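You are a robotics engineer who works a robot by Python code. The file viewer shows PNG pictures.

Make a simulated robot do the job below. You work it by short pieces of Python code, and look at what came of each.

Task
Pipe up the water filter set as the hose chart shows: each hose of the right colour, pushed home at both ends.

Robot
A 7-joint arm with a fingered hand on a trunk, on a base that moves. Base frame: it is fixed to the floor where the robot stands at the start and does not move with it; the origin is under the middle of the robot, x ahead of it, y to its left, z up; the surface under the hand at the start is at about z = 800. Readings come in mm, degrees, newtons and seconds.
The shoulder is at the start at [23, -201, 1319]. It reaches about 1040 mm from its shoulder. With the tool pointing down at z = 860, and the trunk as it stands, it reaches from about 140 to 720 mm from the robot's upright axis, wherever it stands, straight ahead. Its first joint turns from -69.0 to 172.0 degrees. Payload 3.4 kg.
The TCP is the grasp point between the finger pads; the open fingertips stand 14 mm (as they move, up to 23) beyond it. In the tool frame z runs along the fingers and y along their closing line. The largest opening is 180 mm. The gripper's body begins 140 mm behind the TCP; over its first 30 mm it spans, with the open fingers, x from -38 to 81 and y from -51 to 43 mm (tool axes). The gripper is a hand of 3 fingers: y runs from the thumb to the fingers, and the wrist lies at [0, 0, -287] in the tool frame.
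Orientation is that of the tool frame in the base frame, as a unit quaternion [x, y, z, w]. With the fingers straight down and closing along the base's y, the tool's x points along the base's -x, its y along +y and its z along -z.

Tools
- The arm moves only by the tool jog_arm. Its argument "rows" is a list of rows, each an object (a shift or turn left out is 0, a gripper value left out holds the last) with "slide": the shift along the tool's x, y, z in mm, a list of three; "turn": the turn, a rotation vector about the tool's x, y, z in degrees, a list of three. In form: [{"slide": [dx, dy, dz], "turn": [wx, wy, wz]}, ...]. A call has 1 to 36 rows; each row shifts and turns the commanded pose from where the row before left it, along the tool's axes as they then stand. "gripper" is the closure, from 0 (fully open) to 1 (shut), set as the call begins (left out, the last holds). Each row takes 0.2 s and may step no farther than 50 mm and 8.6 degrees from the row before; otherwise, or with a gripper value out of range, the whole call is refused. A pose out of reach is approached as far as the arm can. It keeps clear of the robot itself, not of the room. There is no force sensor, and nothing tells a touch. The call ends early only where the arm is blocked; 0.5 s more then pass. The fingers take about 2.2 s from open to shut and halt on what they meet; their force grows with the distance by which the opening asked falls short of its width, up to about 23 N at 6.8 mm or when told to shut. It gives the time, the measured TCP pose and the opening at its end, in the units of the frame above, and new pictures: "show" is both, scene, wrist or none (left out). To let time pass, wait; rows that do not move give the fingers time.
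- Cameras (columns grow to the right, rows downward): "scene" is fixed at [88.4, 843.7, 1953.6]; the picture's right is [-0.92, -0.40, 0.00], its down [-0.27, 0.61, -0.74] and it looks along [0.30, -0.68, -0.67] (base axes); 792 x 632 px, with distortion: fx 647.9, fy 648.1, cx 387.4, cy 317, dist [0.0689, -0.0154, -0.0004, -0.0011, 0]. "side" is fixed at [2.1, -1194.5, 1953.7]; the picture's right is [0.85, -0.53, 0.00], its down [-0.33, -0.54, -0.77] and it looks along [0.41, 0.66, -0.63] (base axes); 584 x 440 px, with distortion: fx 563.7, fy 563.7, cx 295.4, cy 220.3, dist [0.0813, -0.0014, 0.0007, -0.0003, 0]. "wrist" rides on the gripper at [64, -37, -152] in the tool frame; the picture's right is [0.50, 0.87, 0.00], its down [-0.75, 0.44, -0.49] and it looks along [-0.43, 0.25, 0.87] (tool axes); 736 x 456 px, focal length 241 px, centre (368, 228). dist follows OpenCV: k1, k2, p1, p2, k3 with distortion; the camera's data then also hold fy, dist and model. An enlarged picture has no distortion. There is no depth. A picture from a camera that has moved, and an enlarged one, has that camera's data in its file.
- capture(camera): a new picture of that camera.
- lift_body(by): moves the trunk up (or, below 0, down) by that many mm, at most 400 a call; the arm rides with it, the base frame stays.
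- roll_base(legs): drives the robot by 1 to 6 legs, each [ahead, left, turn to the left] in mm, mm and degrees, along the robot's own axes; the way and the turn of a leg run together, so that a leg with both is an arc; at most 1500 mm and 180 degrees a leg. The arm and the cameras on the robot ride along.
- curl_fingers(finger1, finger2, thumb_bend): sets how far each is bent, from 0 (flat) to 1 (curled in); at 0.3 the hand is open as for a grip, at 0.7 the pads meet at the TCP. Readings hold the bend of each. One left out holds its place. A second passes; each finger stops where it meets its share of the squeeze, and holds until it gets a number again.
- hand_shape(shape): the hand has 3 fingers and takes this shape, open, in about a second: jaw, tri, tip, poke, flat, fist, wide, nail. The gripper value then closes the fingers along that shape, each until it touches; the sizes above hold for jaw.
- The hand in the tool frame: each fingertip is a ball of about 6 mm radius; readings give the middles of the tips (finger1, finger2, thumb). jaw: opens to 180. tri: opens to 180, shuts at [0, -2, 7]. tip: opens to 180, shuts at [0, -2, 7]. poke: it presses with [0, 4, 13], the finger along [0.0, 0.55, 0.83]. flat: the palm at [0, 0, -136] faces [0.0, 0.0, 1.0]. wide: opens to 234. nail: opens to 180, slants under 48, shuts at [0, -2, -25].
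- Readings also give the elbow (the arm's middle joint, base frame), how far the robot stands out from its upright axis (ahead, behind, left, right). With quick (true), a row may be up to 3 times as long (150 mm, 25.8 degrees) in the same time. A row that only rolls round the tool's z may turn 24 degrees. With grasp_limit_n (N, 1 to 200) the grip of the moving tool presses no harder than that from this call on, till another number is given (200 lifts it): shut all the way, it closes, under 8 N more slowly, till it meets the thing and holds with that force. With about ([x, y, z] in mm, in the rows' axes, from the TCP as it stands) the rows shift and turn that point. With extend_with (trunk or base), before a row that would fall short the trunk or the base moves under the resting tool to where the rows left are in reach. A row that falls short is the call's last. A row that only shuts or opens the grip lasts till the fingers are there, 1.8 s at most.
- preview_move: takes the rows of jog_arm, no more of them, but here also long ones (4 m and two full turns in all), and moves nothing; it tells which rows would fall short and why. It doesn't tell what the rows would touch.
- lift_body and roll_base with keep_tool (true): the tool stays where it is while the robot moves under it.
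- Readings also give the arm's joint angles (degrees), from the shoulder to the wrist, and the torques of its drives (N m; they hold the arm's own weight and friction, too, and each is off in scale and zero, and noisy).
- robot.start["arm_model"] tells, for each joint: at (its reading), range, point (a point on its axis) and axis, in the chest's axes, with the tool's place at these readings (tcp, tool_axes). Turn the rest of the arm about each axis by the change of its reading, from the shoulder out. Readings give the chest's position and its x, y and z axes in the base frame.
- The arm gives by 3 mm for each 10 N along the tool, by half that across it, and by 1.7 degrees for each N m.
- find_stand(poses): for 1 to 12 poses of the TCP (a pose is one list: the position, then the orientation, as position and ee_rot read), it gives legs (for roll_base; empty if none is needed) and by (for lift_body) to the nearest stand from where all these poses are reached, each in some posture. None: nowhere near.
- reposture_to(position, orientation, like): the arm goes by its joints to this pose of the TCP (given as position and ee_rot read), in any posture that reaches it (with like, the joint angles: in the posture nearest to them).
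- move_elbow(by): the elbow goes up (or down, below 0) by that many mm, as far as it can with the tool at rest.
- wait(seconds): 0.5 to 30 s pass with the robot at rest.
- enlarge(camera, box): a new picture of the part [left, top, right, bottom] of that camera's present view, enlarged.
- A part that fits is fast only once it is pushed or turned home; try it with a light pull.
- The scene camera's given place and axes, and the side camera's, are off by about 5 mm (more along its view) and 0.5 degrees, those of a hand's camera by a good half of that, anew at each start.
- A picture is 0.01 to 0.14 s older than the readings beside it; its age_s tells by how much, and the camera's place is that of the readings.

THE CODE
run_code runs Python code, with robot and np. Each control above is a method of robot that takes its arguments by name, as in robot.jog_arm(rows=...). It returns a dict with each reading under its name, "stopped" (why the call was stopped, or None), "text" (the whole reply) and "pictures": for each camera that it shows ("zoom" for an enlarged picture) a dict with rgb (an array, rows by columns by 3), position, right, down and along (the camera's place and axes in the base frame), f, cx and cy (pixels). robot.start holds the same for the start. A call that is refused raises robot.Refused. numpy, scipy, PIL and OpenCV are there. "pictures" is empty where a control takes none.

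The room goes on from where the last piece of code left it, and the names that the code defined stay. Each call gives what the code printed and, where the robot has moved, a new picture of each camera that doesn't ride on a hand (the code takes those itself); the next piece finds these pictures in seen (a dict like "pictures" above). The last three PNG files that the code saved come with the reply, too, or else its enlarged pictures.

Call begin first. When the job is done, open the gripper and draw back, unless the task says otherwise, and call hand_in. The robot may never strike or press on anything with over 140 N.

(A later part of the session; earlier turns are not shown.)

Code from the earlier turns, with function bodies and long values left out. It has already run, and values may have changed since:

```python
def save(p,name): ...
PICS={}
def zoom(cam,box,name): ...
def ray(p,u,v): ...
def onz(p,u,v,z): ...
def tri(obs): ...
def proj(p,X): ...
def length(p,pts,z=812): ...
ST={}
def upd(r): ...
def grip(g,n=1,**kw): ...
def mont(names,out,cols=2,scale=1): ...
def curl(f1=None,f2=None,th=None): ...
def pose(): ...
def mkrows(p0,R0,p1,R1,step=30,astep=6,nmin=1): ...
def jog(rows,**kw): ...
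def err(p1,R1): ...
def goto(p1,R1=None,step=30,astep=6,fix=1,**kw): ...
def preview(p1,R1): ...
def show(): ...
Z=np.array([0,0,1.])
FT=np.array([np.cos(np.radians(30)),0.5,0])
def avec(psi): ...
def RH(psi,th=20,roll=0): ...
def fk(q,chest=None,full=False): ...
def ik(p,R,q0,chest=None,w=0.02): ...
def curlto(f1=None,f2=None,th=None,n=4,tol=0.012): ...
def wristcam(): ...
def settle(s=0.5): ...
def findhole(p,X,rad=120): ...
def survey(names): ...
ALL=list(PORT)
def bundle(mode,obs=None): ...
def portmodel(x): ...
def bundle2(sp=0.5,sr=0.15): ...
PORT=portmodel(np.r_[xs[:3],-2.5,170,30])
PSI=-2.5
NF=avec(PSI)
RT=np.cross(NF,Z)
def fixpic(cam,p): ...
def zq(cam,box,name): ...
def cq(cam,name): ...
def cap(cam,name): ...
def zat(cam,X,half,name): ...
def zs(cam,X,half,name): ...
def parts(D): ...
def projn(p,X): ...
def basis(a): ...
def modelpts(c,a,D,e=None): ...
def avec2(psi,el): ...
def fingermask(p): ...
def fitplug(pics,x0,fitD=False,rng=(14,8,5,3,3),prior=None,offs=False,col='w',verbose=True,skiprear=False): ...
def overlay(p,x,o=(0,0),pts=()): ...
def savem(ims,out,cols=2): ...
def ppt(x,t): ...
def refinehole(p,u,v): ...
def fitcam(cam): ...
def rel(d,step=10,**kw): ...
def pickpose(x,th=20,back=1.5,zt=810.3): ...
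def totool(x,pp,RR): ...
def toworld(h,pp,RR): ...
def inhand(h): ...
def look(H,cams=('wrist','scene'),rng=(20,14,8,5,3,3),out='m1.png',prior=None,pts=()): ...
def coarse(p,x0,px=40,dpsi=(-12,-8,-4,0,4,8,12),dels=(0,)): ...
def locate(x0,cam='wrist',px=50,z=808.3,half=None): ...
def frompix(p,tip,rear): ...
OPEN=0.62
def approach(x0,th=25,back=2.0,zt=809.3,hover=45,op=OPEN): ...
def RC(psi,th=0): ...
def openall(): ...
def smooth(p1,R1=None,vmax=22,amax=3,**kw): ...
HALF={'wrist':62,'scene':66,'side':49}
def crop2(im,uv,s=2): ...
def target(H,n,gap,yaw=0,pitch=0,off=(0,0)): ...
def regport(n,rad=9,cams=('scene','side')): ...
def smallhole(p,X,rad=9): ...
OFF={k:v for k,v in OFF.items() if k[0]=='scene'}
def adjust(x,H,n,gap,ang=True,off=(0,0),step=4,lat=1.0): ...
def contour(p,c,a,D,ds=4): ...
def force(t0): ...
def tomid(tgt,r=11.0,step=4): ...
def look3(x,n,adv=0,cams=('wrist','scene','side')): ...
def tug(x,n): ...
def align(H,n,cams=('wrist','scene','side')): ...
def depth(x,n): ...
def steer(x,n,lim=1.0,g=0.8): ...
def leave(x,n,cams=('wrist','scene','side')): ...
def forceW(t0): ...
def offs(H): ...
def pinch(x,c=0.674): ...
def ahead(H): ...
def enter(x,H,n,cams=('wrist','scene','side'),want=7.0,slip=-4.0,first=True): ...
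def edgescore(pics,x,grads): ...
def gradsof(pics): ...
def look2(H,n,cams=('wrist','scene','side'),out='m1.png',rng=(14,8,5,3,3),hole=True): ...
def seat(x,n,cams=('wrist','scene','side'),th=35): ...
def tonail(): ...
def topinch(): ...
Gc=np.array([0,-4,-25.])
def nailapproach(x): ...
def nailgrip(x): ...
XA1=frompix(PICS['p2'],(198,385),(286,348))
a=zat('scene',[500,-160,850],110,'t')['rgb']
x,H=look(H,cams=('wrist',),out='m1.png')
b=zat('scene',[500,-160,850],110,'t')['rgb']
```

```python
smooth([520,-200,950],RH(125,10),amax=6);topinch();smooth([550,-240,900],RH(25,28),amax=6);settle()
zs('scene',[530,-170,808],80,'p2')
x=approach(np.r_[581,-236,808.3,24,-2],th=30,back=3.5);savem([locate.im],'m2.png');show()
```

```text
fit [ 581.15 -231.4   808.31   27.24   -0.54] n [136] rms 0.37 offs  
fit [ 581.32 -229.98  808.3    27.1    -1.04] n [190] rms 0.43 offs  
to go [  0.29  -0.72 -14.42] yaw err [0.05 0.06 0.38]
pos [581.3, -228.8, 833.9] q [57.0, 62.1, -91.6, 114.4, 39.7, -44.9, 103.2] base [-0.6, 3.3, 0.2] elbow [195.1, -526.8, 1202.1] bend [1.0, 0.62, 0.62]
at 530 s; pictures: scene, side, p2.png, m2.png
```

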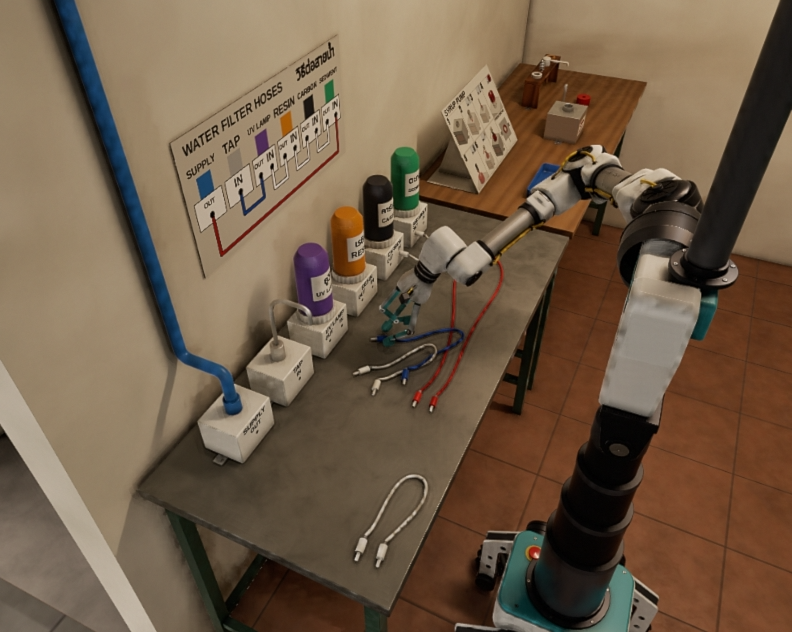

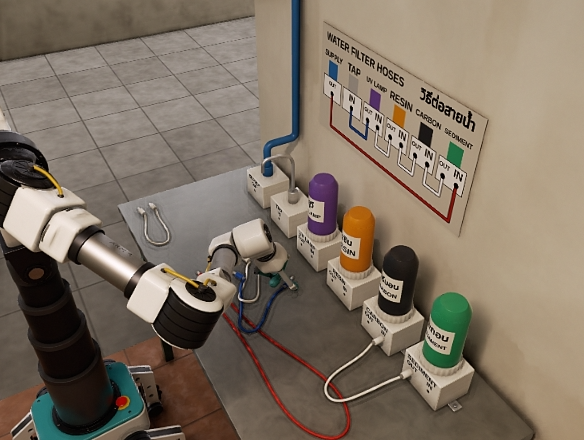

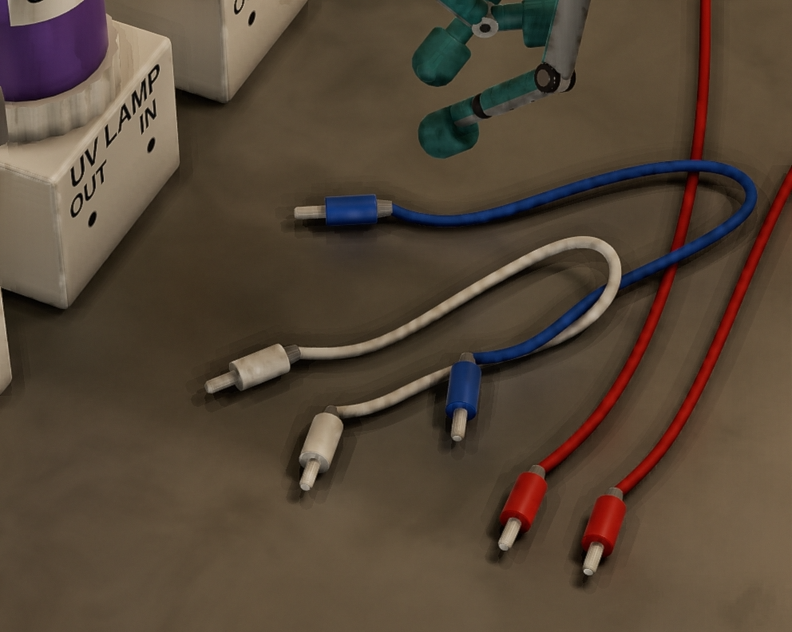

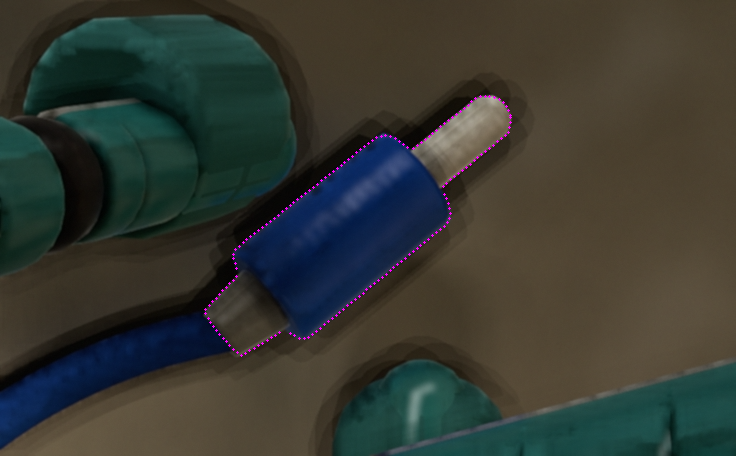

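```python
def lift(x,cams=('wrist','scene'),h=30):
    H=pinch(x);rel(Z*5,step=3);rel(Z*h,step=8);x,H=look(H,cams=cams,out='m2.png');print(offs(H));return x,H
x,H=lift(x);x,H=align(H,'uvo');print(offs(H));show()
```

```text
down [581.3, -230.6, 819.1] [ 3.7 -1.  -3.6]
  down [581.5, -229.4, 817.8] [ 3.4 -1.5 -5.7]
pinch [580.7, -230.8, 816.2] [1.0, 0.67, 0.66] [[-12.4, 6.0, 5.8], [0.1, -13.7, 5.7]]
fit [ 581.11 -228.5   842.48   25.95    2.75] n [129, 64] rms 0.51 offs [ 1.92 -0.6   0.67  0.12] 
in hand {'f': -5.0, 's': -1.6, 'z': 8.5, 'yaw': 1.1, 'tilt': 27.4} tips [[-12.0, 5.1, 6.9], [0.3, -15.3, 6.8]]
below 0.3 ahead 3.1
in -16.4 right -1.3 up 4.7 | yaw 6.0 pitch 8.4 | hand f-4.4 s-2.0 z8.6 y-5 t19 | ax0.0 sc22 hole
in -5.8 right -2.2 up 4.0 | yaw 2.3 pitch 8.2 | hand f-4.1 s-2.1 z8.8 y-7 t10 | ax-0.5 sc17 hole
in -6.4 right -0.5 up 4.1 | yaw 0.6 pitch 7.9 | hand f-3.7 s-2.4 z8.4 y-7 t2 | ax0.0 sc21 hole
in -4.3 right -2.9 up 2.8 | yaw 4.4 pitch 11.0 | hand f-2.3 s-3.0 z10.4 y-11 t-8 | ax0.0 sc20
in -13.0 right -5.1 up 6.3 | yaw 6.3 pitch 4.5 | hand f-4.0 s-0.7 z10.7 y-17 t-11 | ax-3.0 sc3
below 4.1 ahead 2.2
pos [646.8, -141.9, 854.1] q [69.4, 22.5, -81.3, 69.9, 74.4, -89.7, 120.0] base [-0.6, 3.3, 0.2] elbow [366.1, -317.8, 1189.4] bend [1.0, 0.67, 0.67]
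at 558 s; pictures: scene, side, m2.png, m1.png
```

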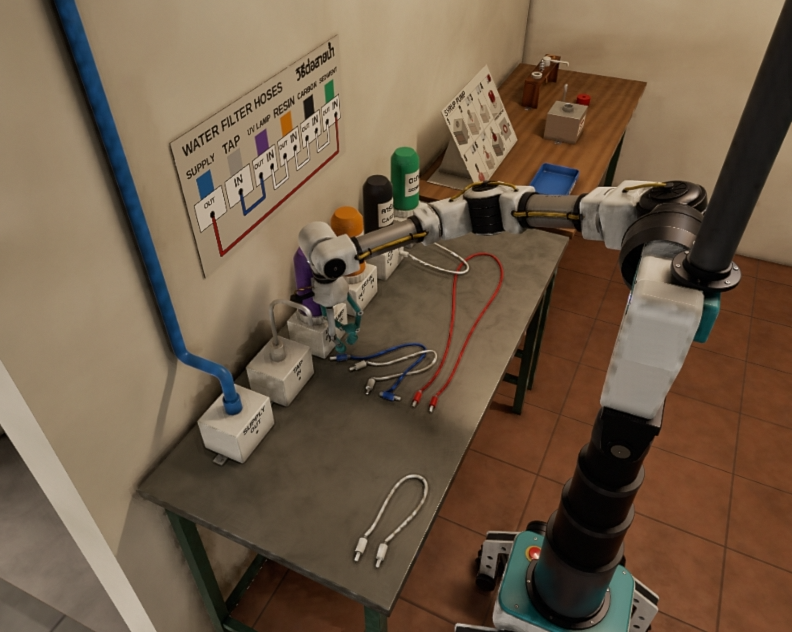

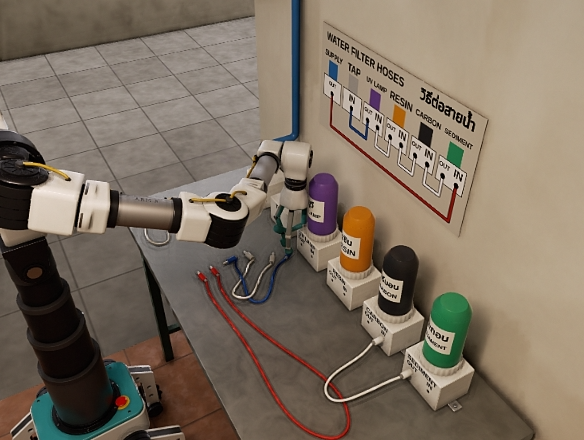

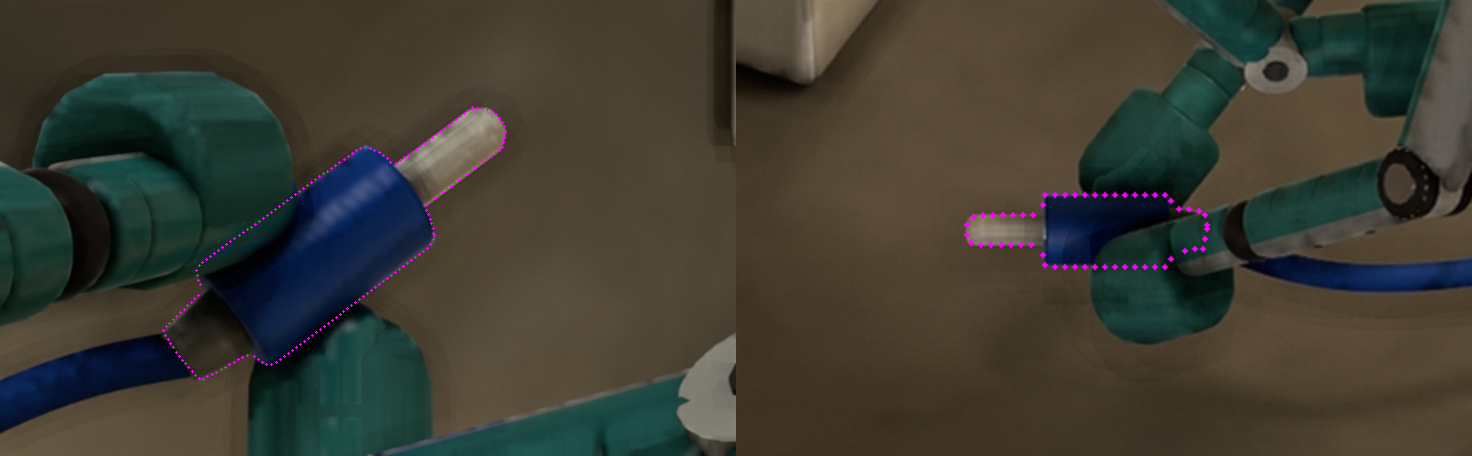

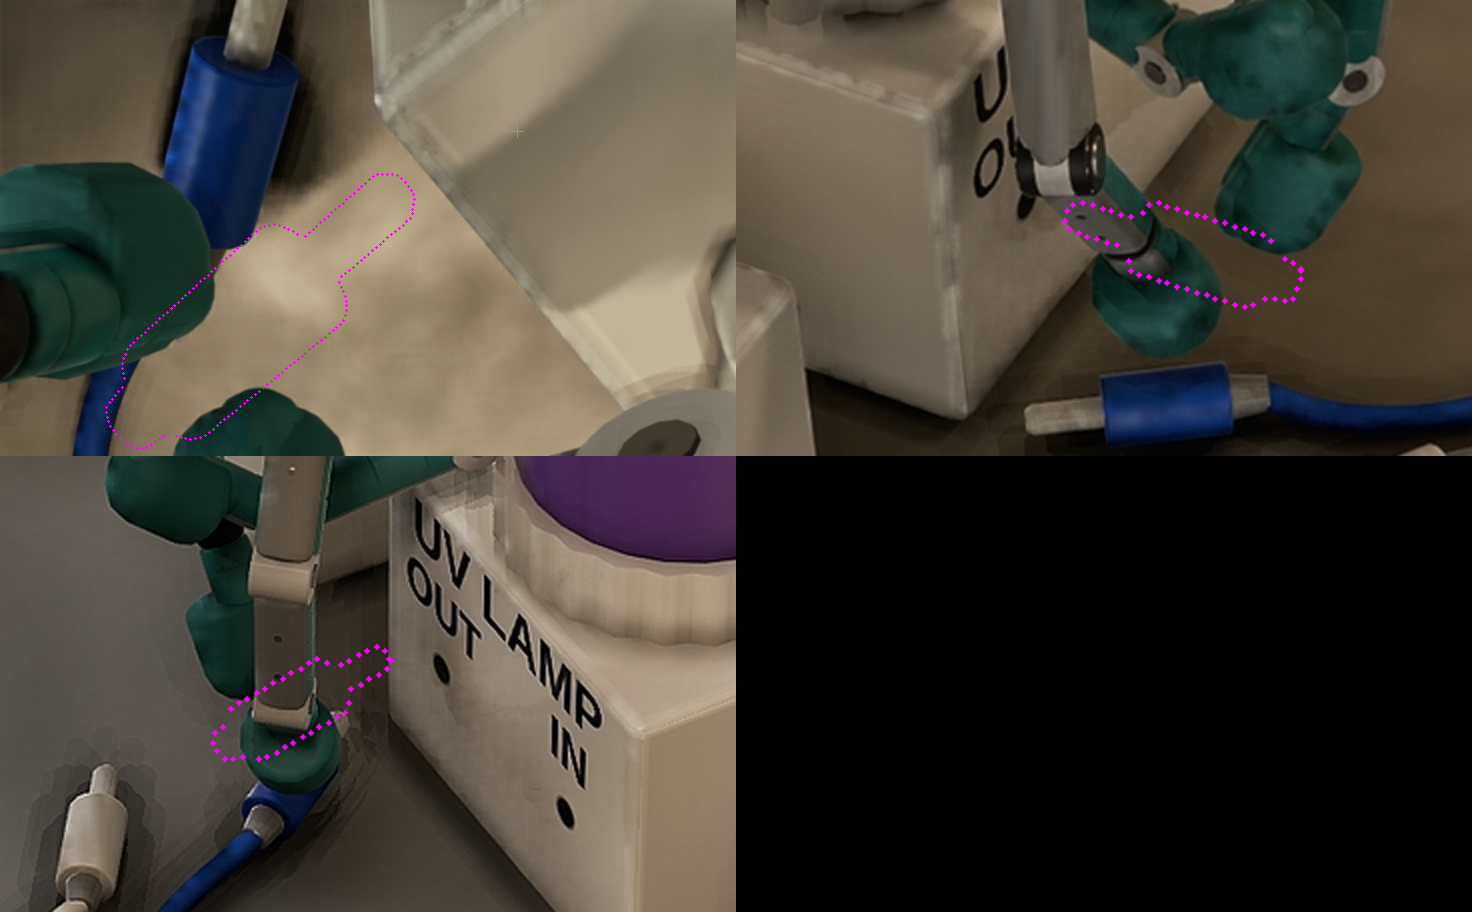

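```python
pp,RR=pose();print(pp,RR@Z,ST['joint torques'],ST['fingertips'],ST['stopped']);t1=np.array(ST['joint torques'])
w=wristcam();print('cam',w['position'],'palm',pp+RR@[0,0,-145],'knuckle',pp+RR@(33*FT-62*Z))
zs('side',[680,-160,960],70,'p1')
rel(-NF*12,step=4);settle();print('force released',force(t1),ST['position'])
rel(-NF*30+Z*10,step=10);goto([585,-150,890],RH(20,28),fix=0);curlto(None,OPEN,OPEN);settle()
for n in['uvo','uvi','tap']: print(OFF['scene',n]*3900,OFF['side',n]*3392);regport(n,14)
zs('scene',[560,-150,808],80,'p2');zs('side',[680,-160,960],70,'p3')
```

```text
[ 646.8 -141.9  854.1] [-0.11 -0.04 -0.99] [28.22, 6.06, 7.74, -3.0, -4.08, 2.09, -0.11] [[-37.8, -22.4, -70.7], [-11.4, 6.5, 7.0], [-0.3, -13.5, 7.1]] None
cam [711.01 -82.22 997.54] palm [ 662.04 -136.14  998.18] knuckle [ 685.28 -147.03  912.63]
force released [-12.7  -3.    6.9] [640.1, -144.9, 851.5]
[0.11 0.12] [-1.48  6.09]
uvo scene [0.05 0.18]; uvo side [-1.53  5.96]; 
[0.08 0.43] [-1.8   6.25]
uvi scene [0.   0.48]; uvi side [-1.79  6.2 ]; 
[-0.33 -0.11] [-0.66  5.69]
tap scene [-0.35 -0.06]; tap side [-0.66  5.64];
at 565 s; pictures: scene, side, p1.png, p2.png, p3.png
```

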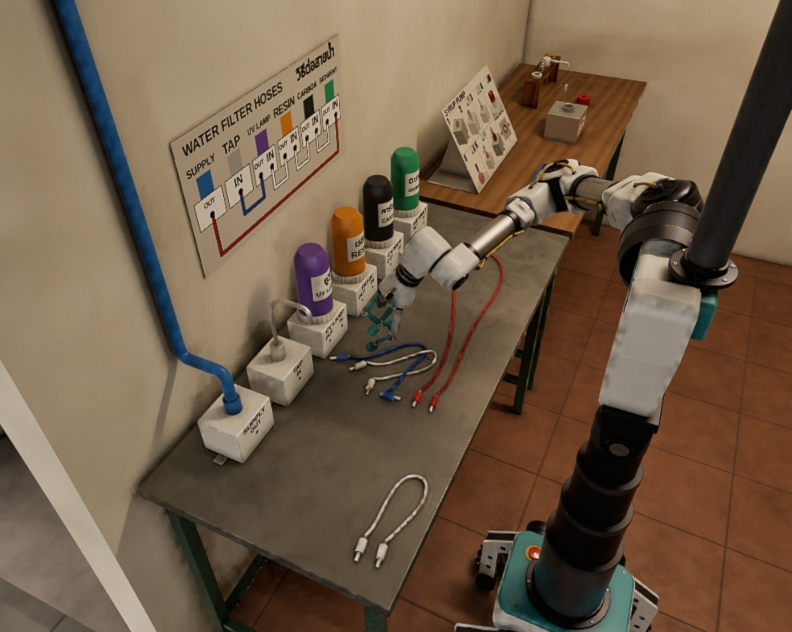

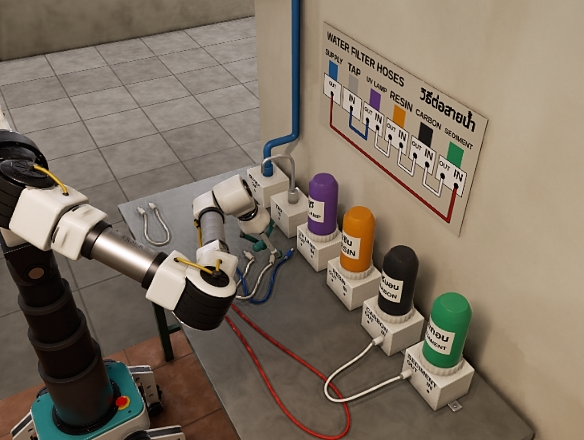

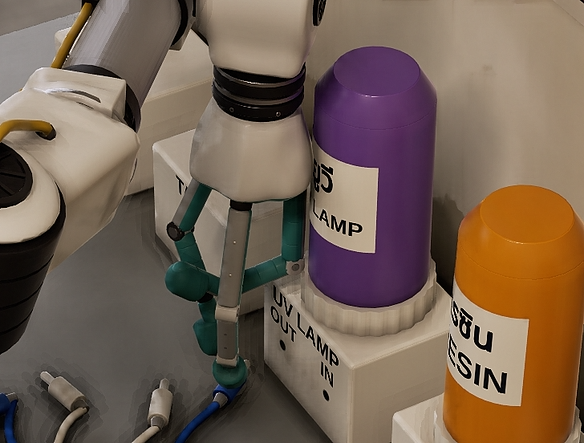

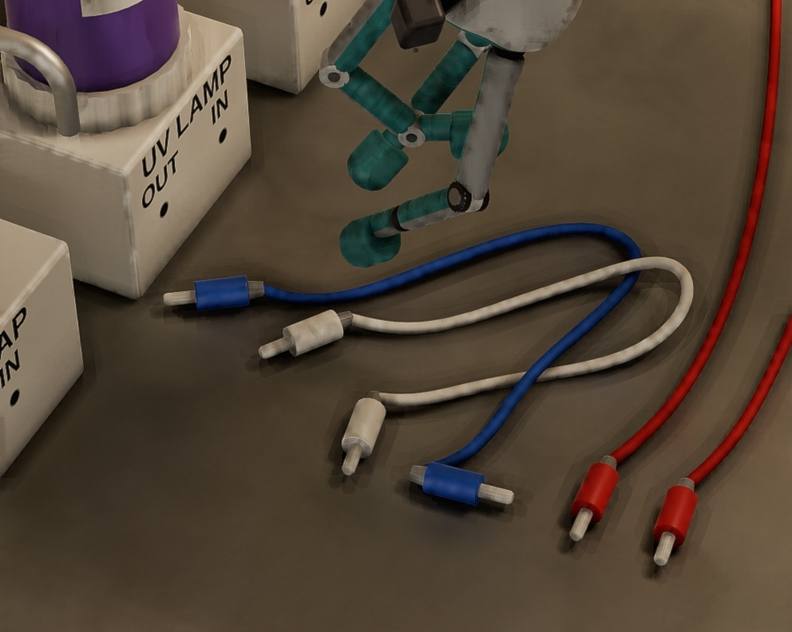

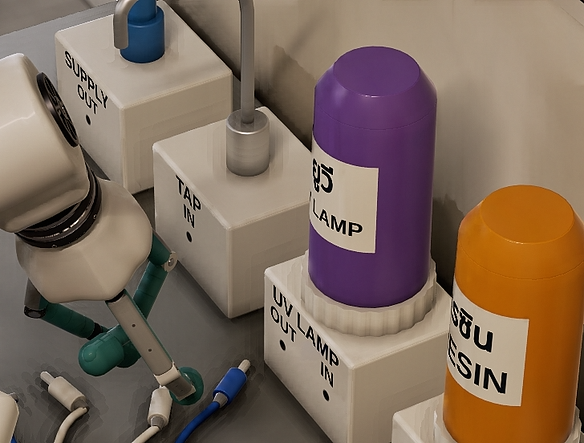

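```python
THMIN,THMAX=25,40
def target(H,n,gap,yaw=0):
    c,a=H;h=inhand(H);th=float(np.clip(h['tilt'],THMIN,THMAX));aw=RH(PSI,th)@a
    dy=np.degrees(np.arctan2(aw[1],aw[0]))-PSI;R=RH(PSI-float(np.clip(dy,-14,14))+yaw,th)
    return PORT[n]-NF*gap-R@(c+a*29),R
def adjust(x,H,n,gap,ang=True,off=(0,0),step=4):
    pp,RR=pose();tip=ppt(x,29);tgt=PORT[n]-NF*gap+RT*off[0]+Z*off[1];R1=target(H,n,gap)[1] if ang else RR
    dR=R1@RR.T;d=tgt-tip;tm=pp+RR@(H[0]+29*H[1])
    assert np.linalg.norm(d)<25,'too far'
    return jog(mkrows(pp,RR,tm+d+dR@(pp-tm),R1,step,1.5))
def below(H):
    m=(np.array(ST['fingertips'][1])+np.array(ST['fingertips'][2]))/2;a=H[1];dn=Z-a*a[2];dn/=np.linalg.norm(dn);return (H[0]-m)@dn
def align(H,n,cams=('wrist','scene','side')):
    Pt,Rt=target(H,n,16);pv=preview(Pt,Rt)['text']
    if 'every row' not in pv: print(pv);return None,H
    goto(Pt,Rt,step=12,astep=3,fix=0);settle();x,H=look2(H,n,cams=cams,out=None,rng=(24,14,8,5,3,3))
    for k in range(4):
        if below(H)>4.5 or abs(x[4])>16: print('BAD HOLD');break
        adjust(x,H,n,6,ang=k<1);settle();x,H=look2(H,n,cams=cams,out=None);t=ppt(x,29)-PORT[n]
        if np.hypot(t@RT,t[2])<0.8: break
    savem(look2.ims,'m1.png');print(offs(H));return x,H
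def lift(x,cams=('wrist','scene'),h=30,back=7,c2=0.679,pull=0):
    H=pinch(x);H=(H[0]+(back-3)*H[1],H[1]);rel(Z*6-NF*pull/3,step=3);curl(None,c2,c2);rel(Z*h-NF*pull*2/3,step=8);x,H=look(H,cams=cams,out='m2.png');print(offs(H));return x,H
x=frompix(PICS['p2'],(166,299),(262,289));print(x)
x=approach(x,th=32,back=7);x,H=lift(x,pull=9)
```

```text
[ 645.18 -130.59  808.3    29.65   -2.  ]
fit [ 646.22 -130.74  808.31   31.69   -0.94] n [139] rms 0.38 offs  
fit [ 647.28 -130.58  808.3    31.94   -0.89] n [184] rms 0.4 offs  
to go [  1.62  -1.93 -13.5 ] yaw err [-0.12 -0.31 -0.06]
  down [645.0, -133.8, 819.7] [ 0.2 -0.7 -0.6]
  down [644.4, -133.2, 818.0] [ 0.4 -1.  -1.5]
  down [643.9, -133.3, 818.1] [-1.6  0.6 -1.8]
  down [644.1, -133.6, 818.0] [ 1.2 -0.2 -6. ]
pinch [643.4, -132.8, 818.3] [1.0, 0.66, 0.68] [[-14.2, 4.9, 7.4], [-0.1, -12.2, 9.0]]
fit [ 641.94 -130.85  838.64   29.57    8.6 ] n [70, 42] rms 0.51 offs [ 0.2   0.22 -0.01  0.11] 
in hand {'f': -0.2, 's': 1.8, 'z': 14.1, 'yaw': 2.6, 'tilt': 23.2} tips [[-10.4, 9.1, 6.3], [0.5, -11.4, 7.3]]
below 4.8 ahead 7.2
at 580 s; pictures: scene, side, m2.png
```

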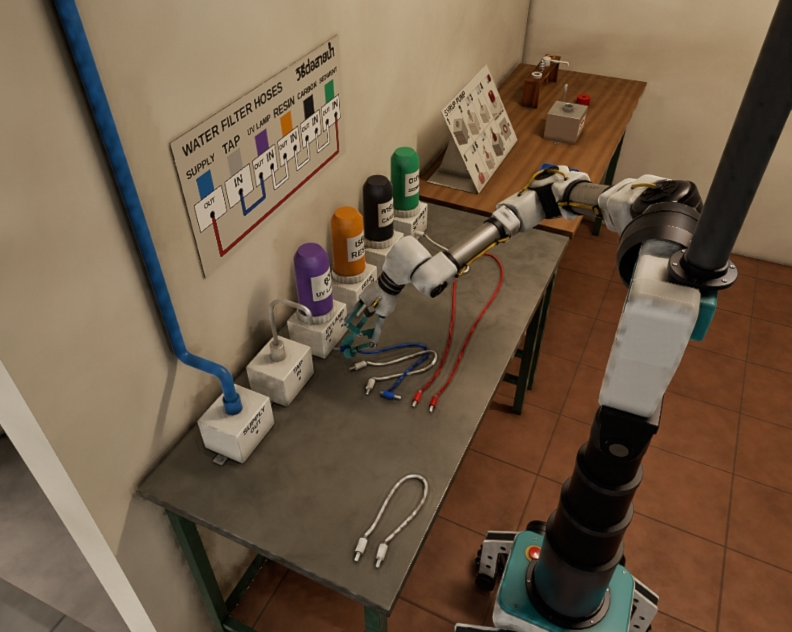

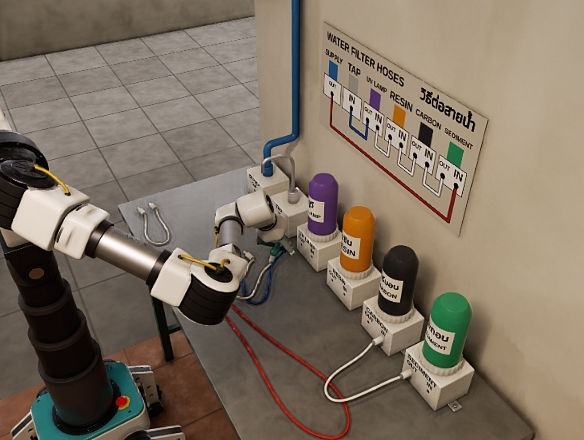

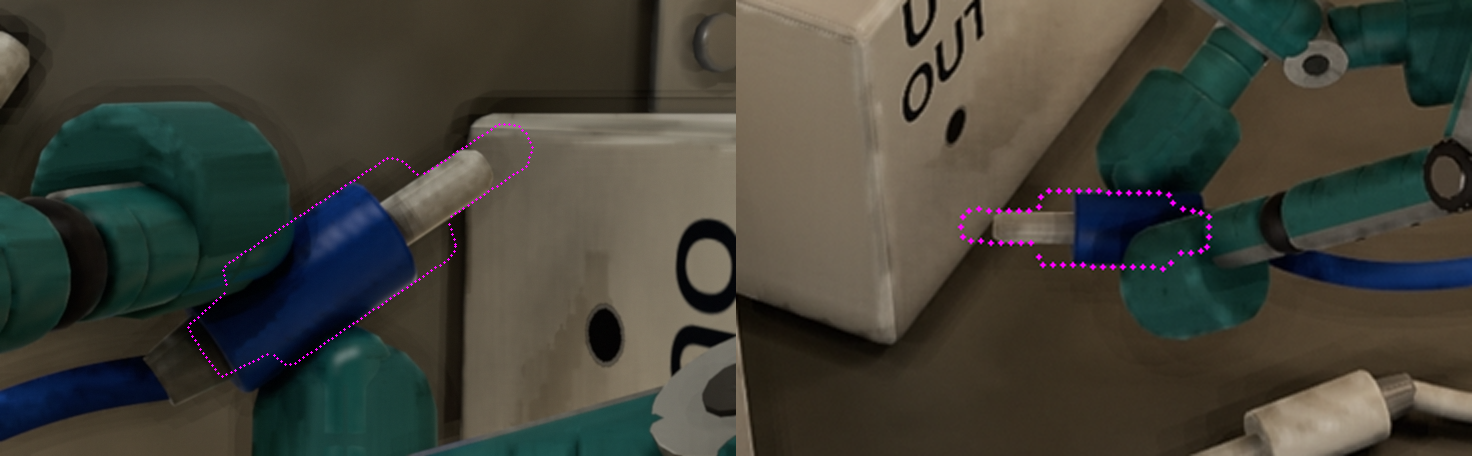

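```python
x,H=look2(H,'uvo');print(offs(H),ST['fingertips'][1:])
```

```text
in -15.9 right -28.8 up 4.7 | yaw 33.4 pitch 11.5 | hand f1.7 s2.0 z14.9 y1 t20 | ax0.0 sc6 hole
below 5.3 ahead 9.0 [[-10.4, 9.1, 6.3], [0.5, -11.4, 7.3]]
at 580 s; pictures: m1.png
```

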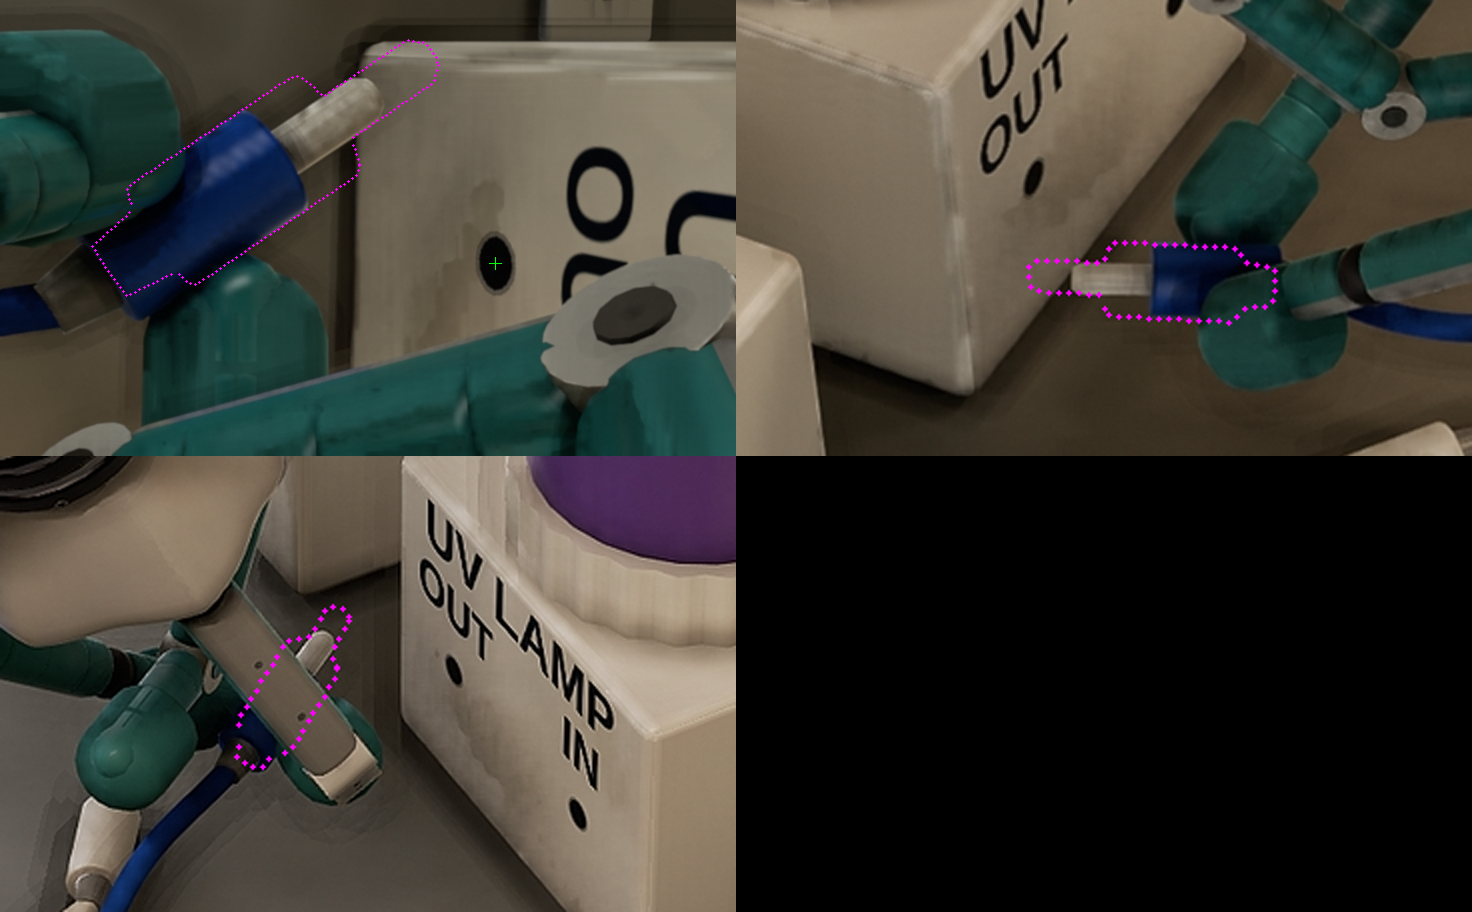

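```python
def look2(H,n,cams=('wrist','scene','side'),out='m1.png',rng=(14,8,5,3,3),hole=True,wide=False):
    pp,RR=pose();x0=toworld(H,pp,RR);cen=(x0[:3]+PORT[n])/2 if n else ppt(x0,4);pics=[];look2.hole=False
    wide=wide or rng[0]>20 or n is None
    for c in cams:
        p=dict(zat(c,cen,HALF[c],'l_'+c))
        if c=='wrist':
            b=findhole(p,PORT[n],40) if hole and n else None;look2.hole=b is not None
            if b is not None:
                d=b[1]-proj(p,PORT[n]);dep=(PORT[n]-p['position'])@p['along'];sh=-(d[0]*p['right']+d[1]*p['down'])*dep/p['f']
                p['position']=p['position']+sh;p['tp']=p['tp']+sh
        else:
            m=n or min(ALL,key=lambda k:abs(PORT[k][1]-cen[1]))
            if (c,m) in OFF: p['cx']+=OFF[c,m][0]*p['f'];p['cy']+=OFF[c,m][1]*p['f']
        pics.append(p)
    tp,tR=pics[0]['tp'],pics[0]['tR'];x0=toworld(H,tp,tR);gr=gradsof(pics)
    if wide:
        p=pics[0];uv,psi,el,sc=coarse(p,x0,70,dpsi=(-12,-8,-4,0,4,8,12));o,d=ray(p,*uv);x0=np.r_[o+d*np.linalg.norm(x0[:3]-o),psi,el];rng=(10,6,4)
    x=fitplug(pics[:1],x0,rng=rng[:3],skiprear=True,verbose=False,prior=lambda y:np.r_[((y[:3]-x0[:3])@pics[0]['along'])/0.15,(y[4]-x0[4])/1.5])
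    ts=np.arange(-9,9.1,0.5);a=avec2(x[3],x[4]);sc=np.array([edgescore(pics,np.r_[x[:3]+a*t,x[3:]],gr) for t in ts]);tb=ts[sc.argmax()];x[:3]+=a*tb
    x=fitplug(pics,x,rng=(14,9,6,4,3) if wide else(9,6,4,3),skiprear=True,offs=len(cams)>1,verbose=False);look2.sc=edgescore(pics,x,gr)
    ims=[]
    for i,p in enumerate(pics):
        im=overlay(p,x,fitplug.o[2*i:2*i+2],[PORT[n]] if i==0 and n else [])
        ims.append(im if i==0 else crop2(im,proj(p,cen)))
    if out: savem(ims,out)
    look2.ims=ims;look2.pics=pics;H=totool(x,tp,tR);t=ppt(x,29)-(PORT[n] if n else 0);h=inhand(H)
    print(('in %.1f right %.1f up %.1f'%(t@NF,t@RT,t[2]) if n else 'at %s'%x[:3])+' | yaw %.1f pitch %.1f | hand f%.1f s%.1f z%.1f y%.0f t%.0f | ax%.1f sc%.0f%s'%(x[3]-PSI,x[4],h['f'],h['s'],h['z'],h['yaw'],h['tilt'],tb,look2.sc,' hole' if look2.hole else ''));return x,H
def look(H,cams=('wrist','scene'),out='m1.png'): return look2(H,None,cams=cams,out=out)
H=(np.array(-5*FT+10*Z),H[1]);x,H=look2(H,'uvo',wide=True);print(offs(H),ST['fingertips'][1:])
```

```text
in -22.5 right -24.1 up 2.4 | yaw 31.1 pitch 6.8 | hand f-5.4 s1.0 z10.4 y4 t25 | ax0.0 sc22 hole
below 3.5 ahead 0.9 [[-10.4, 9.1, 6.3], [0.5, -11.4, 7.3]]
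at 580 s; pictures: m1.png
```

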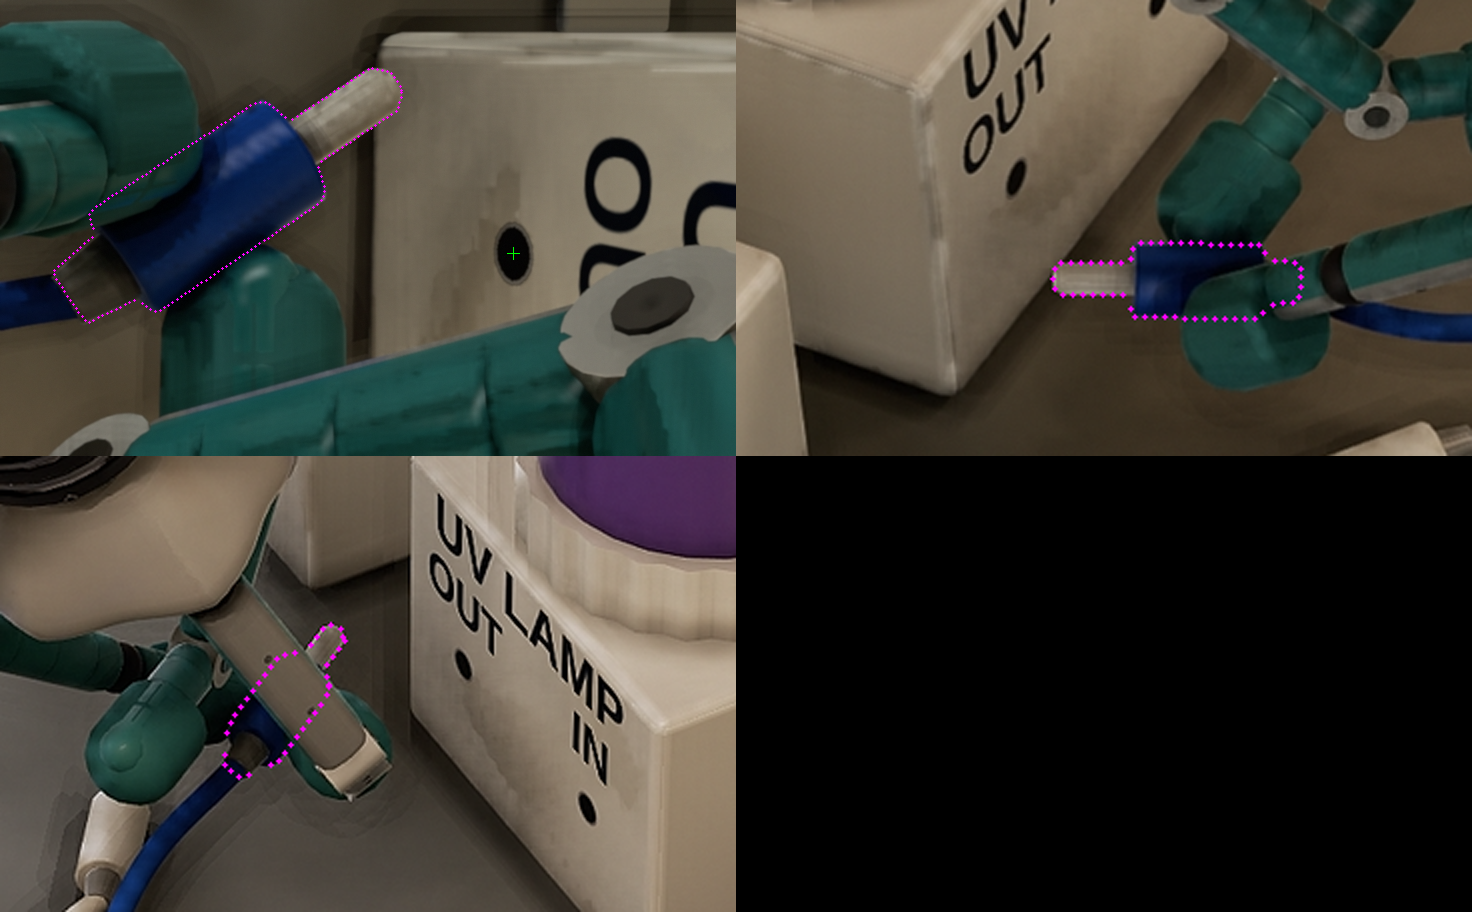

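```python
def pinch(x,c=0.678):
    rel(approach.d+[0,0,2.5],step=5);curl(None,0.648,0.648);rel([0,0,-1.0]);t0=np.array(ST['joint torques'])
    curl(None,0.663,0.663)
    for k in range(6):
        rel([0,0,-1.2]);F=force(t0)
        if F[2]<-3.5: break
    print('  down',k,ST['position'],F)
    rel([0,0,1.0]);curl(None,c,c);r=ST;print('pinch',r['position'],r['bend'],r['fingertips'][1:])
    pp,RR=pose();H=totool(x,pp,RR)
    return (-6.5*FT+7.5*Z,H[1])
def lift(x,cams=('wrist','scene'),h=30,back=6,pull=0,c=0.678):
    H=pinch(x,c);H=(H[0]+back*H[1],H[1]);x,H=look(H,cams=cams,out=None);print(offs(H))
    rel(Z*6-NF*pull/3,step=3);rel(Z*h-NF*pull*2/3,step=8);x,H=look(H,cams=cams,out='m2.png');print(offs(H),ST['fingertips'][1:]);return x,H
def putdown(x,H,c,psi,th=30):
    R=RH(psi,th);P=np.r_[c,0]-R@H[0];P[2]=pose()[0][2];goto(P,R,step=10,astep=3,fix=0)
    pp,RR=pose();rel(Z*max(809.5-(pp+RR@H[0])[2],819.5-pp[2]),step=6);curl(None,OPEN,OPEN);rel(Z*30,step=10)
putdown(x,H,[628,-142],8)
x=approach(np.r_[628,-142,808.3,8,-2],th=32,back=6,hover=30);x,H=lift(x)
```

```text
fit [ 628.96 -138.18  808.3    29.23   -1.34] n [157] rms 0.5 offs  
fit [ 630.02 -139.56  808.34   29.63   -0.69] n [185] rms 0.45 offs  
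to go [  1.01  -0.34 -15.16] yaw err [0.18 0.02 0.3 ]
  down 3 [626.7, -140.1, 818.1] [-0.7  0.7 -3.9]
pinch [626.7, -140.4, 819.8] [1.0, 0.68, 0.66] [[-10.6, 4.6, 6.3], [0.5, -16.0, 8.2]]
at [ 628.57 -136.69  808.  ] | yaw 32.2 pitch 0.1 | hand f-3.0 s-1.7 z11.2 y-0 t32 | ax0.0 sc18
below 1.1 ahead 5.6
at [ 636.24 -130.92  846.96] | yaw 35.4 pitch -3.6 | hand f8.9 s-3.4 z11.7 y-4 t35 | ax3.0 sc4
below -5.5 ahead 14.4 [[-11.4, 6.2, 6.8], [0.6, -10.4, 8.8]]
at 603 s; pictures: scene, side, m2.png
```

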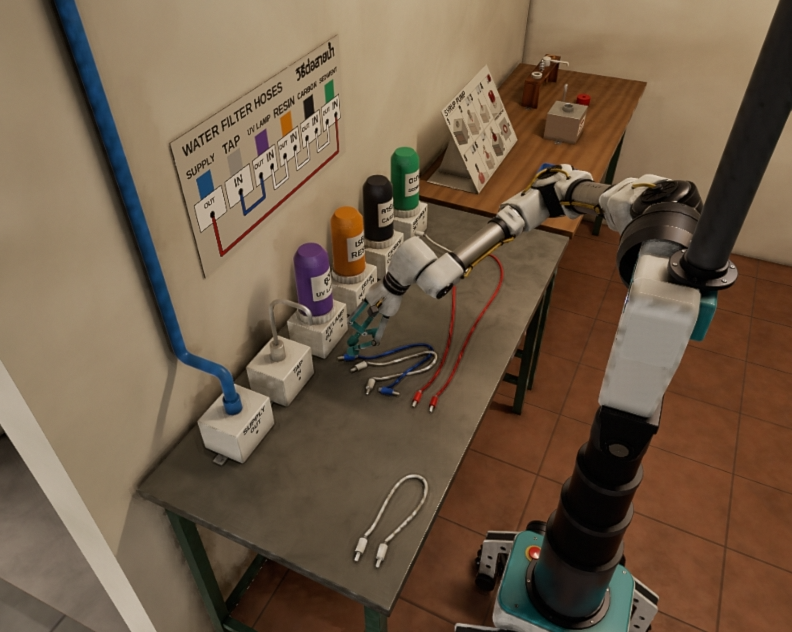

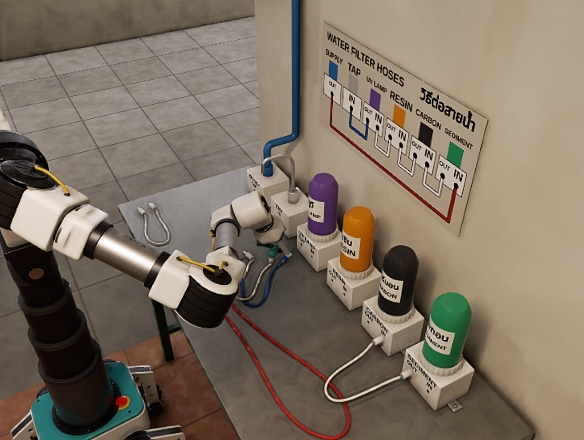

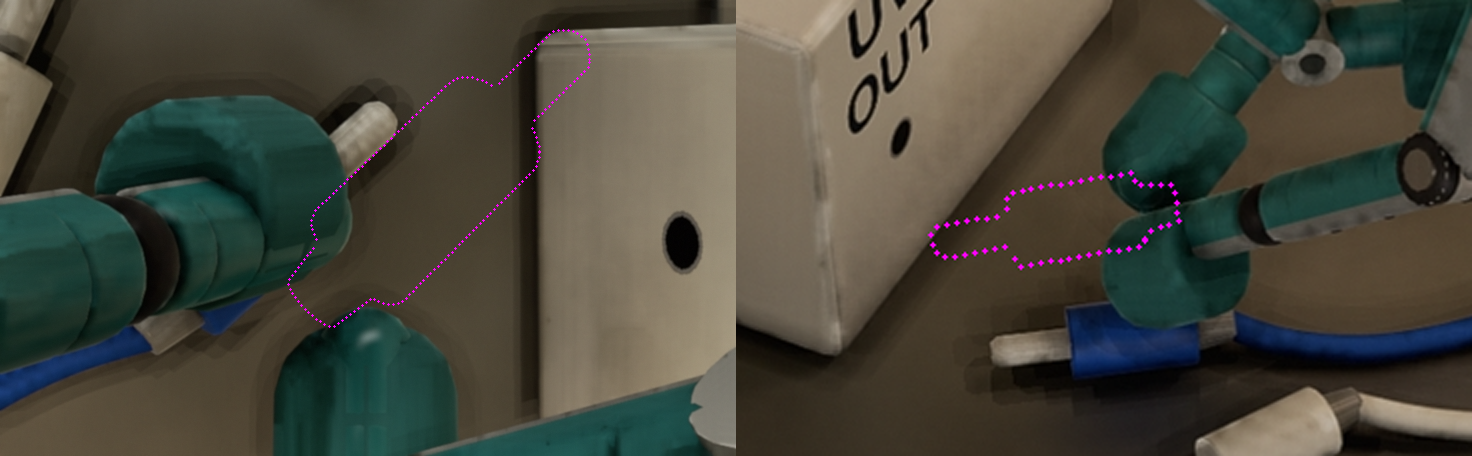

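```python
def pinch(x,c=0.68):
    rel(approach.d+[0,0,2.3],step=5);curl(None,0.65,0.65);t0=np.array(ST['joint torques']);z0=ST['position'][2]
    curl(None,c,c);print('closed',ST['position'],ST['fingertips'][1:])
    for k in range(6):
        rel([0,0,-1.2]);F=force(t0)
        if F[2]<-7.5 and k>1: break
    print('  down',k,ST['position'],F,ST['fingertips'][1:])
    pp,RR=pose();H=totool(x,pp,RR)
    return (-6.5*FT+7.5*Z,H[1])
def lift(x,cams=('wrist','scene'),h=30,back=6,pull=0,c=0.68):
    H=pinch(x,c);H=(H[0]+back*H[1],H[1])
    rel(Z*9-NF*pull/3,step=3);x,H=look(H,cams=cams,out=None);print(offs(H),ST['fingertips'][1:])
    rel(Z*(h-2)-NF*pull*2/3,step=8);x,H=look(H,cams=cams,out='m2.png');print(offs(H),ST['fingertips'][1:]);return x,H
x=approach(np.r_[628.5,-137,808.3,30,-2],th=32,back=5,hover=30);x,H=lift(x,back=5)
```

```text
fit [ 629.95 -140.23  808.31   32.58   -0.96] n [179] rms 0.37 offs  
fit [ 629.43 -140.83  808.28   32.51   -1.45] n [180] rms 0.44 offs  
to go [ -1.76  -0.63 -13.05] yaw err [-0.07  0.16 -0.07]
closed [627.9, -141.5, 822.5] [[-8.8, 6.3, 8.5], [0.2, -11.2, 7.3]]
  down 5 [629.1, -141.2, 820.9] [  1.6  -1.1 -10.1] [[-10.1, 6.2, 7.9], [-0.1, -13.4, 7.6]]
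at [ 630.79 -139.7   809.63] | yaw 34.4 pitch -1.3 | hand f-4.8 s0.7 z13.9 y1 t33 | ax0.0 sc10
below 5.7 ahead 3.4 [[-8.8, 6.9, 6.9], [0.5, -10.6, 7.7]]
at [ 636.95 -130.51  840.01] | yaw 32.5 pitch 6.6 | hand f5.1 s-3.0 z17.6 y3 t25 | ax0.0 sc3
below 5.1 ahead 13.2 [[-8.6, 5.6, 7.0], [0.5, -10.6, 7.7]]
at 617 s; pictures: scene, side, m2.png
```

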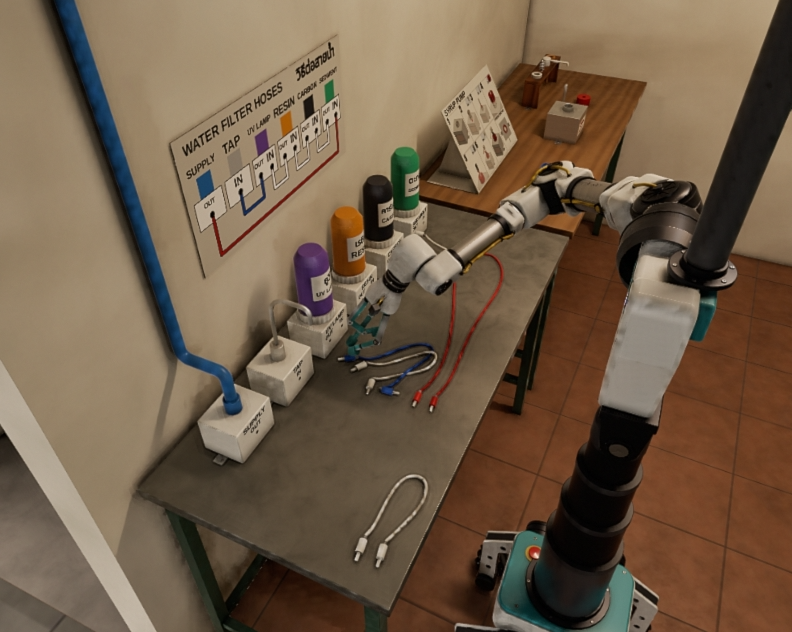

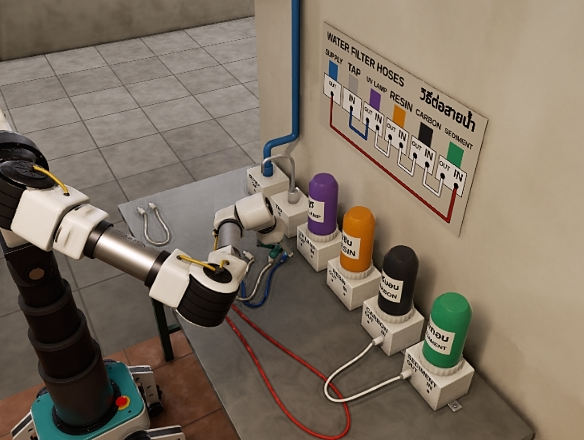

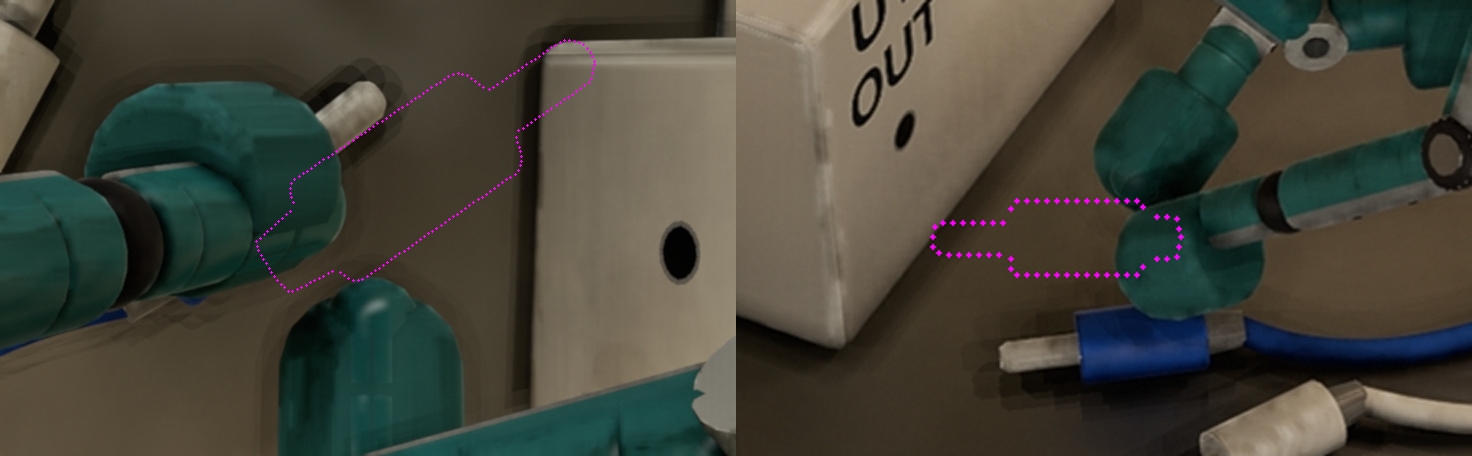

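```python
def pinch(x,c=0.678):
    rel(approach.d+[0,0,2.3],step=5);curl(None,0.652,0.652);settle();t0=np.array(ST['joint torques'])
    for k in range(7):
        rel([0,0,-1.1]);F=force(t0)
        if F[2]<-3.0 and ST['position'][2]<820: break
    print('  down',k,ST['position'],F)
    rel([0,0,1.0]);curl(None,c,None);curl(None,None,c);print('closed',ST['position'],ST['fingertips'][1:],force(t0))
    pp,RR=pose();H=totool(x,pp,RR)
    return (-6.5*FT+7.5*Z,H[1])
def lift(x,cams=('wrist','scene'),h=30,back=6,pull=0,c=0.678):
    H=pinch(x,c);H=(H[0]+back*H[1],H[1])
    rel(Z*8-NF*pull/3,step=3);x,H=look(H,cams=cams,out='m2.png');print(offs(H),ST['fingertips'][1:])
    if below(H)>3 or look2.sc<7: print('POOR HOLD');lift.ok=False;return x,H
    rel(Z*(h-2)-NF*pull*2/3,step=8);x,H=look(H,cams=cams,out='m2.png');print(offs(H),ST['fingertips'][1:]);lift.ok=below(H)<3.5 and look2.sc>7;return x,H
x=approach(np.r_[629.5,-140,808.3,32,-2],th=32,back=5,hover=30);x,H=lift(x,back=5)
```

```text
fit [ 627.11 -137.35  808.3    32.42   -1.4 ] n [141] rms 0.38 offs  
fit [ 626.97 -137.54  808.29   32.75   -1.11] n [181] rms 0.43 offs  
to go [ -0.19   0.22 -14.06] yaw err [-0.08 -0.13  0.72]
  down 5 [624.6, -138.4, 817.3] [ 2.  -0.2 -6.3]
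closed [625.6, -139.9, 819.8] [[-10.8, 6.5, 7.7], [0.3, -15.0, 7.9]] [ 0.6 -0.4 -4.9]
at [ 629.42 -134.55  816.12] | yaw 38.9 pitch 1.9 | hand f0.4 s-1.7 z9.9 y-5 t30 | ax0.0 sc17
below -0.1 ahead 5.8 [[-7.4, 9.2, 6.1], [-0.3, -14.2, 8.0]]
at [ 635.26 -123.78  850.63] | yaw 35.0 pitch -8.9 | hand f13.1 s-7.7 z9.9 y-0 t41 | ax3.5 sc3
below -10.5 ahead 16.4 [[-10.1, 6.1, 6.9], [-0.3, -12.6, 7.4]]
at 632 s; pictures: scene, side, m2.png
```

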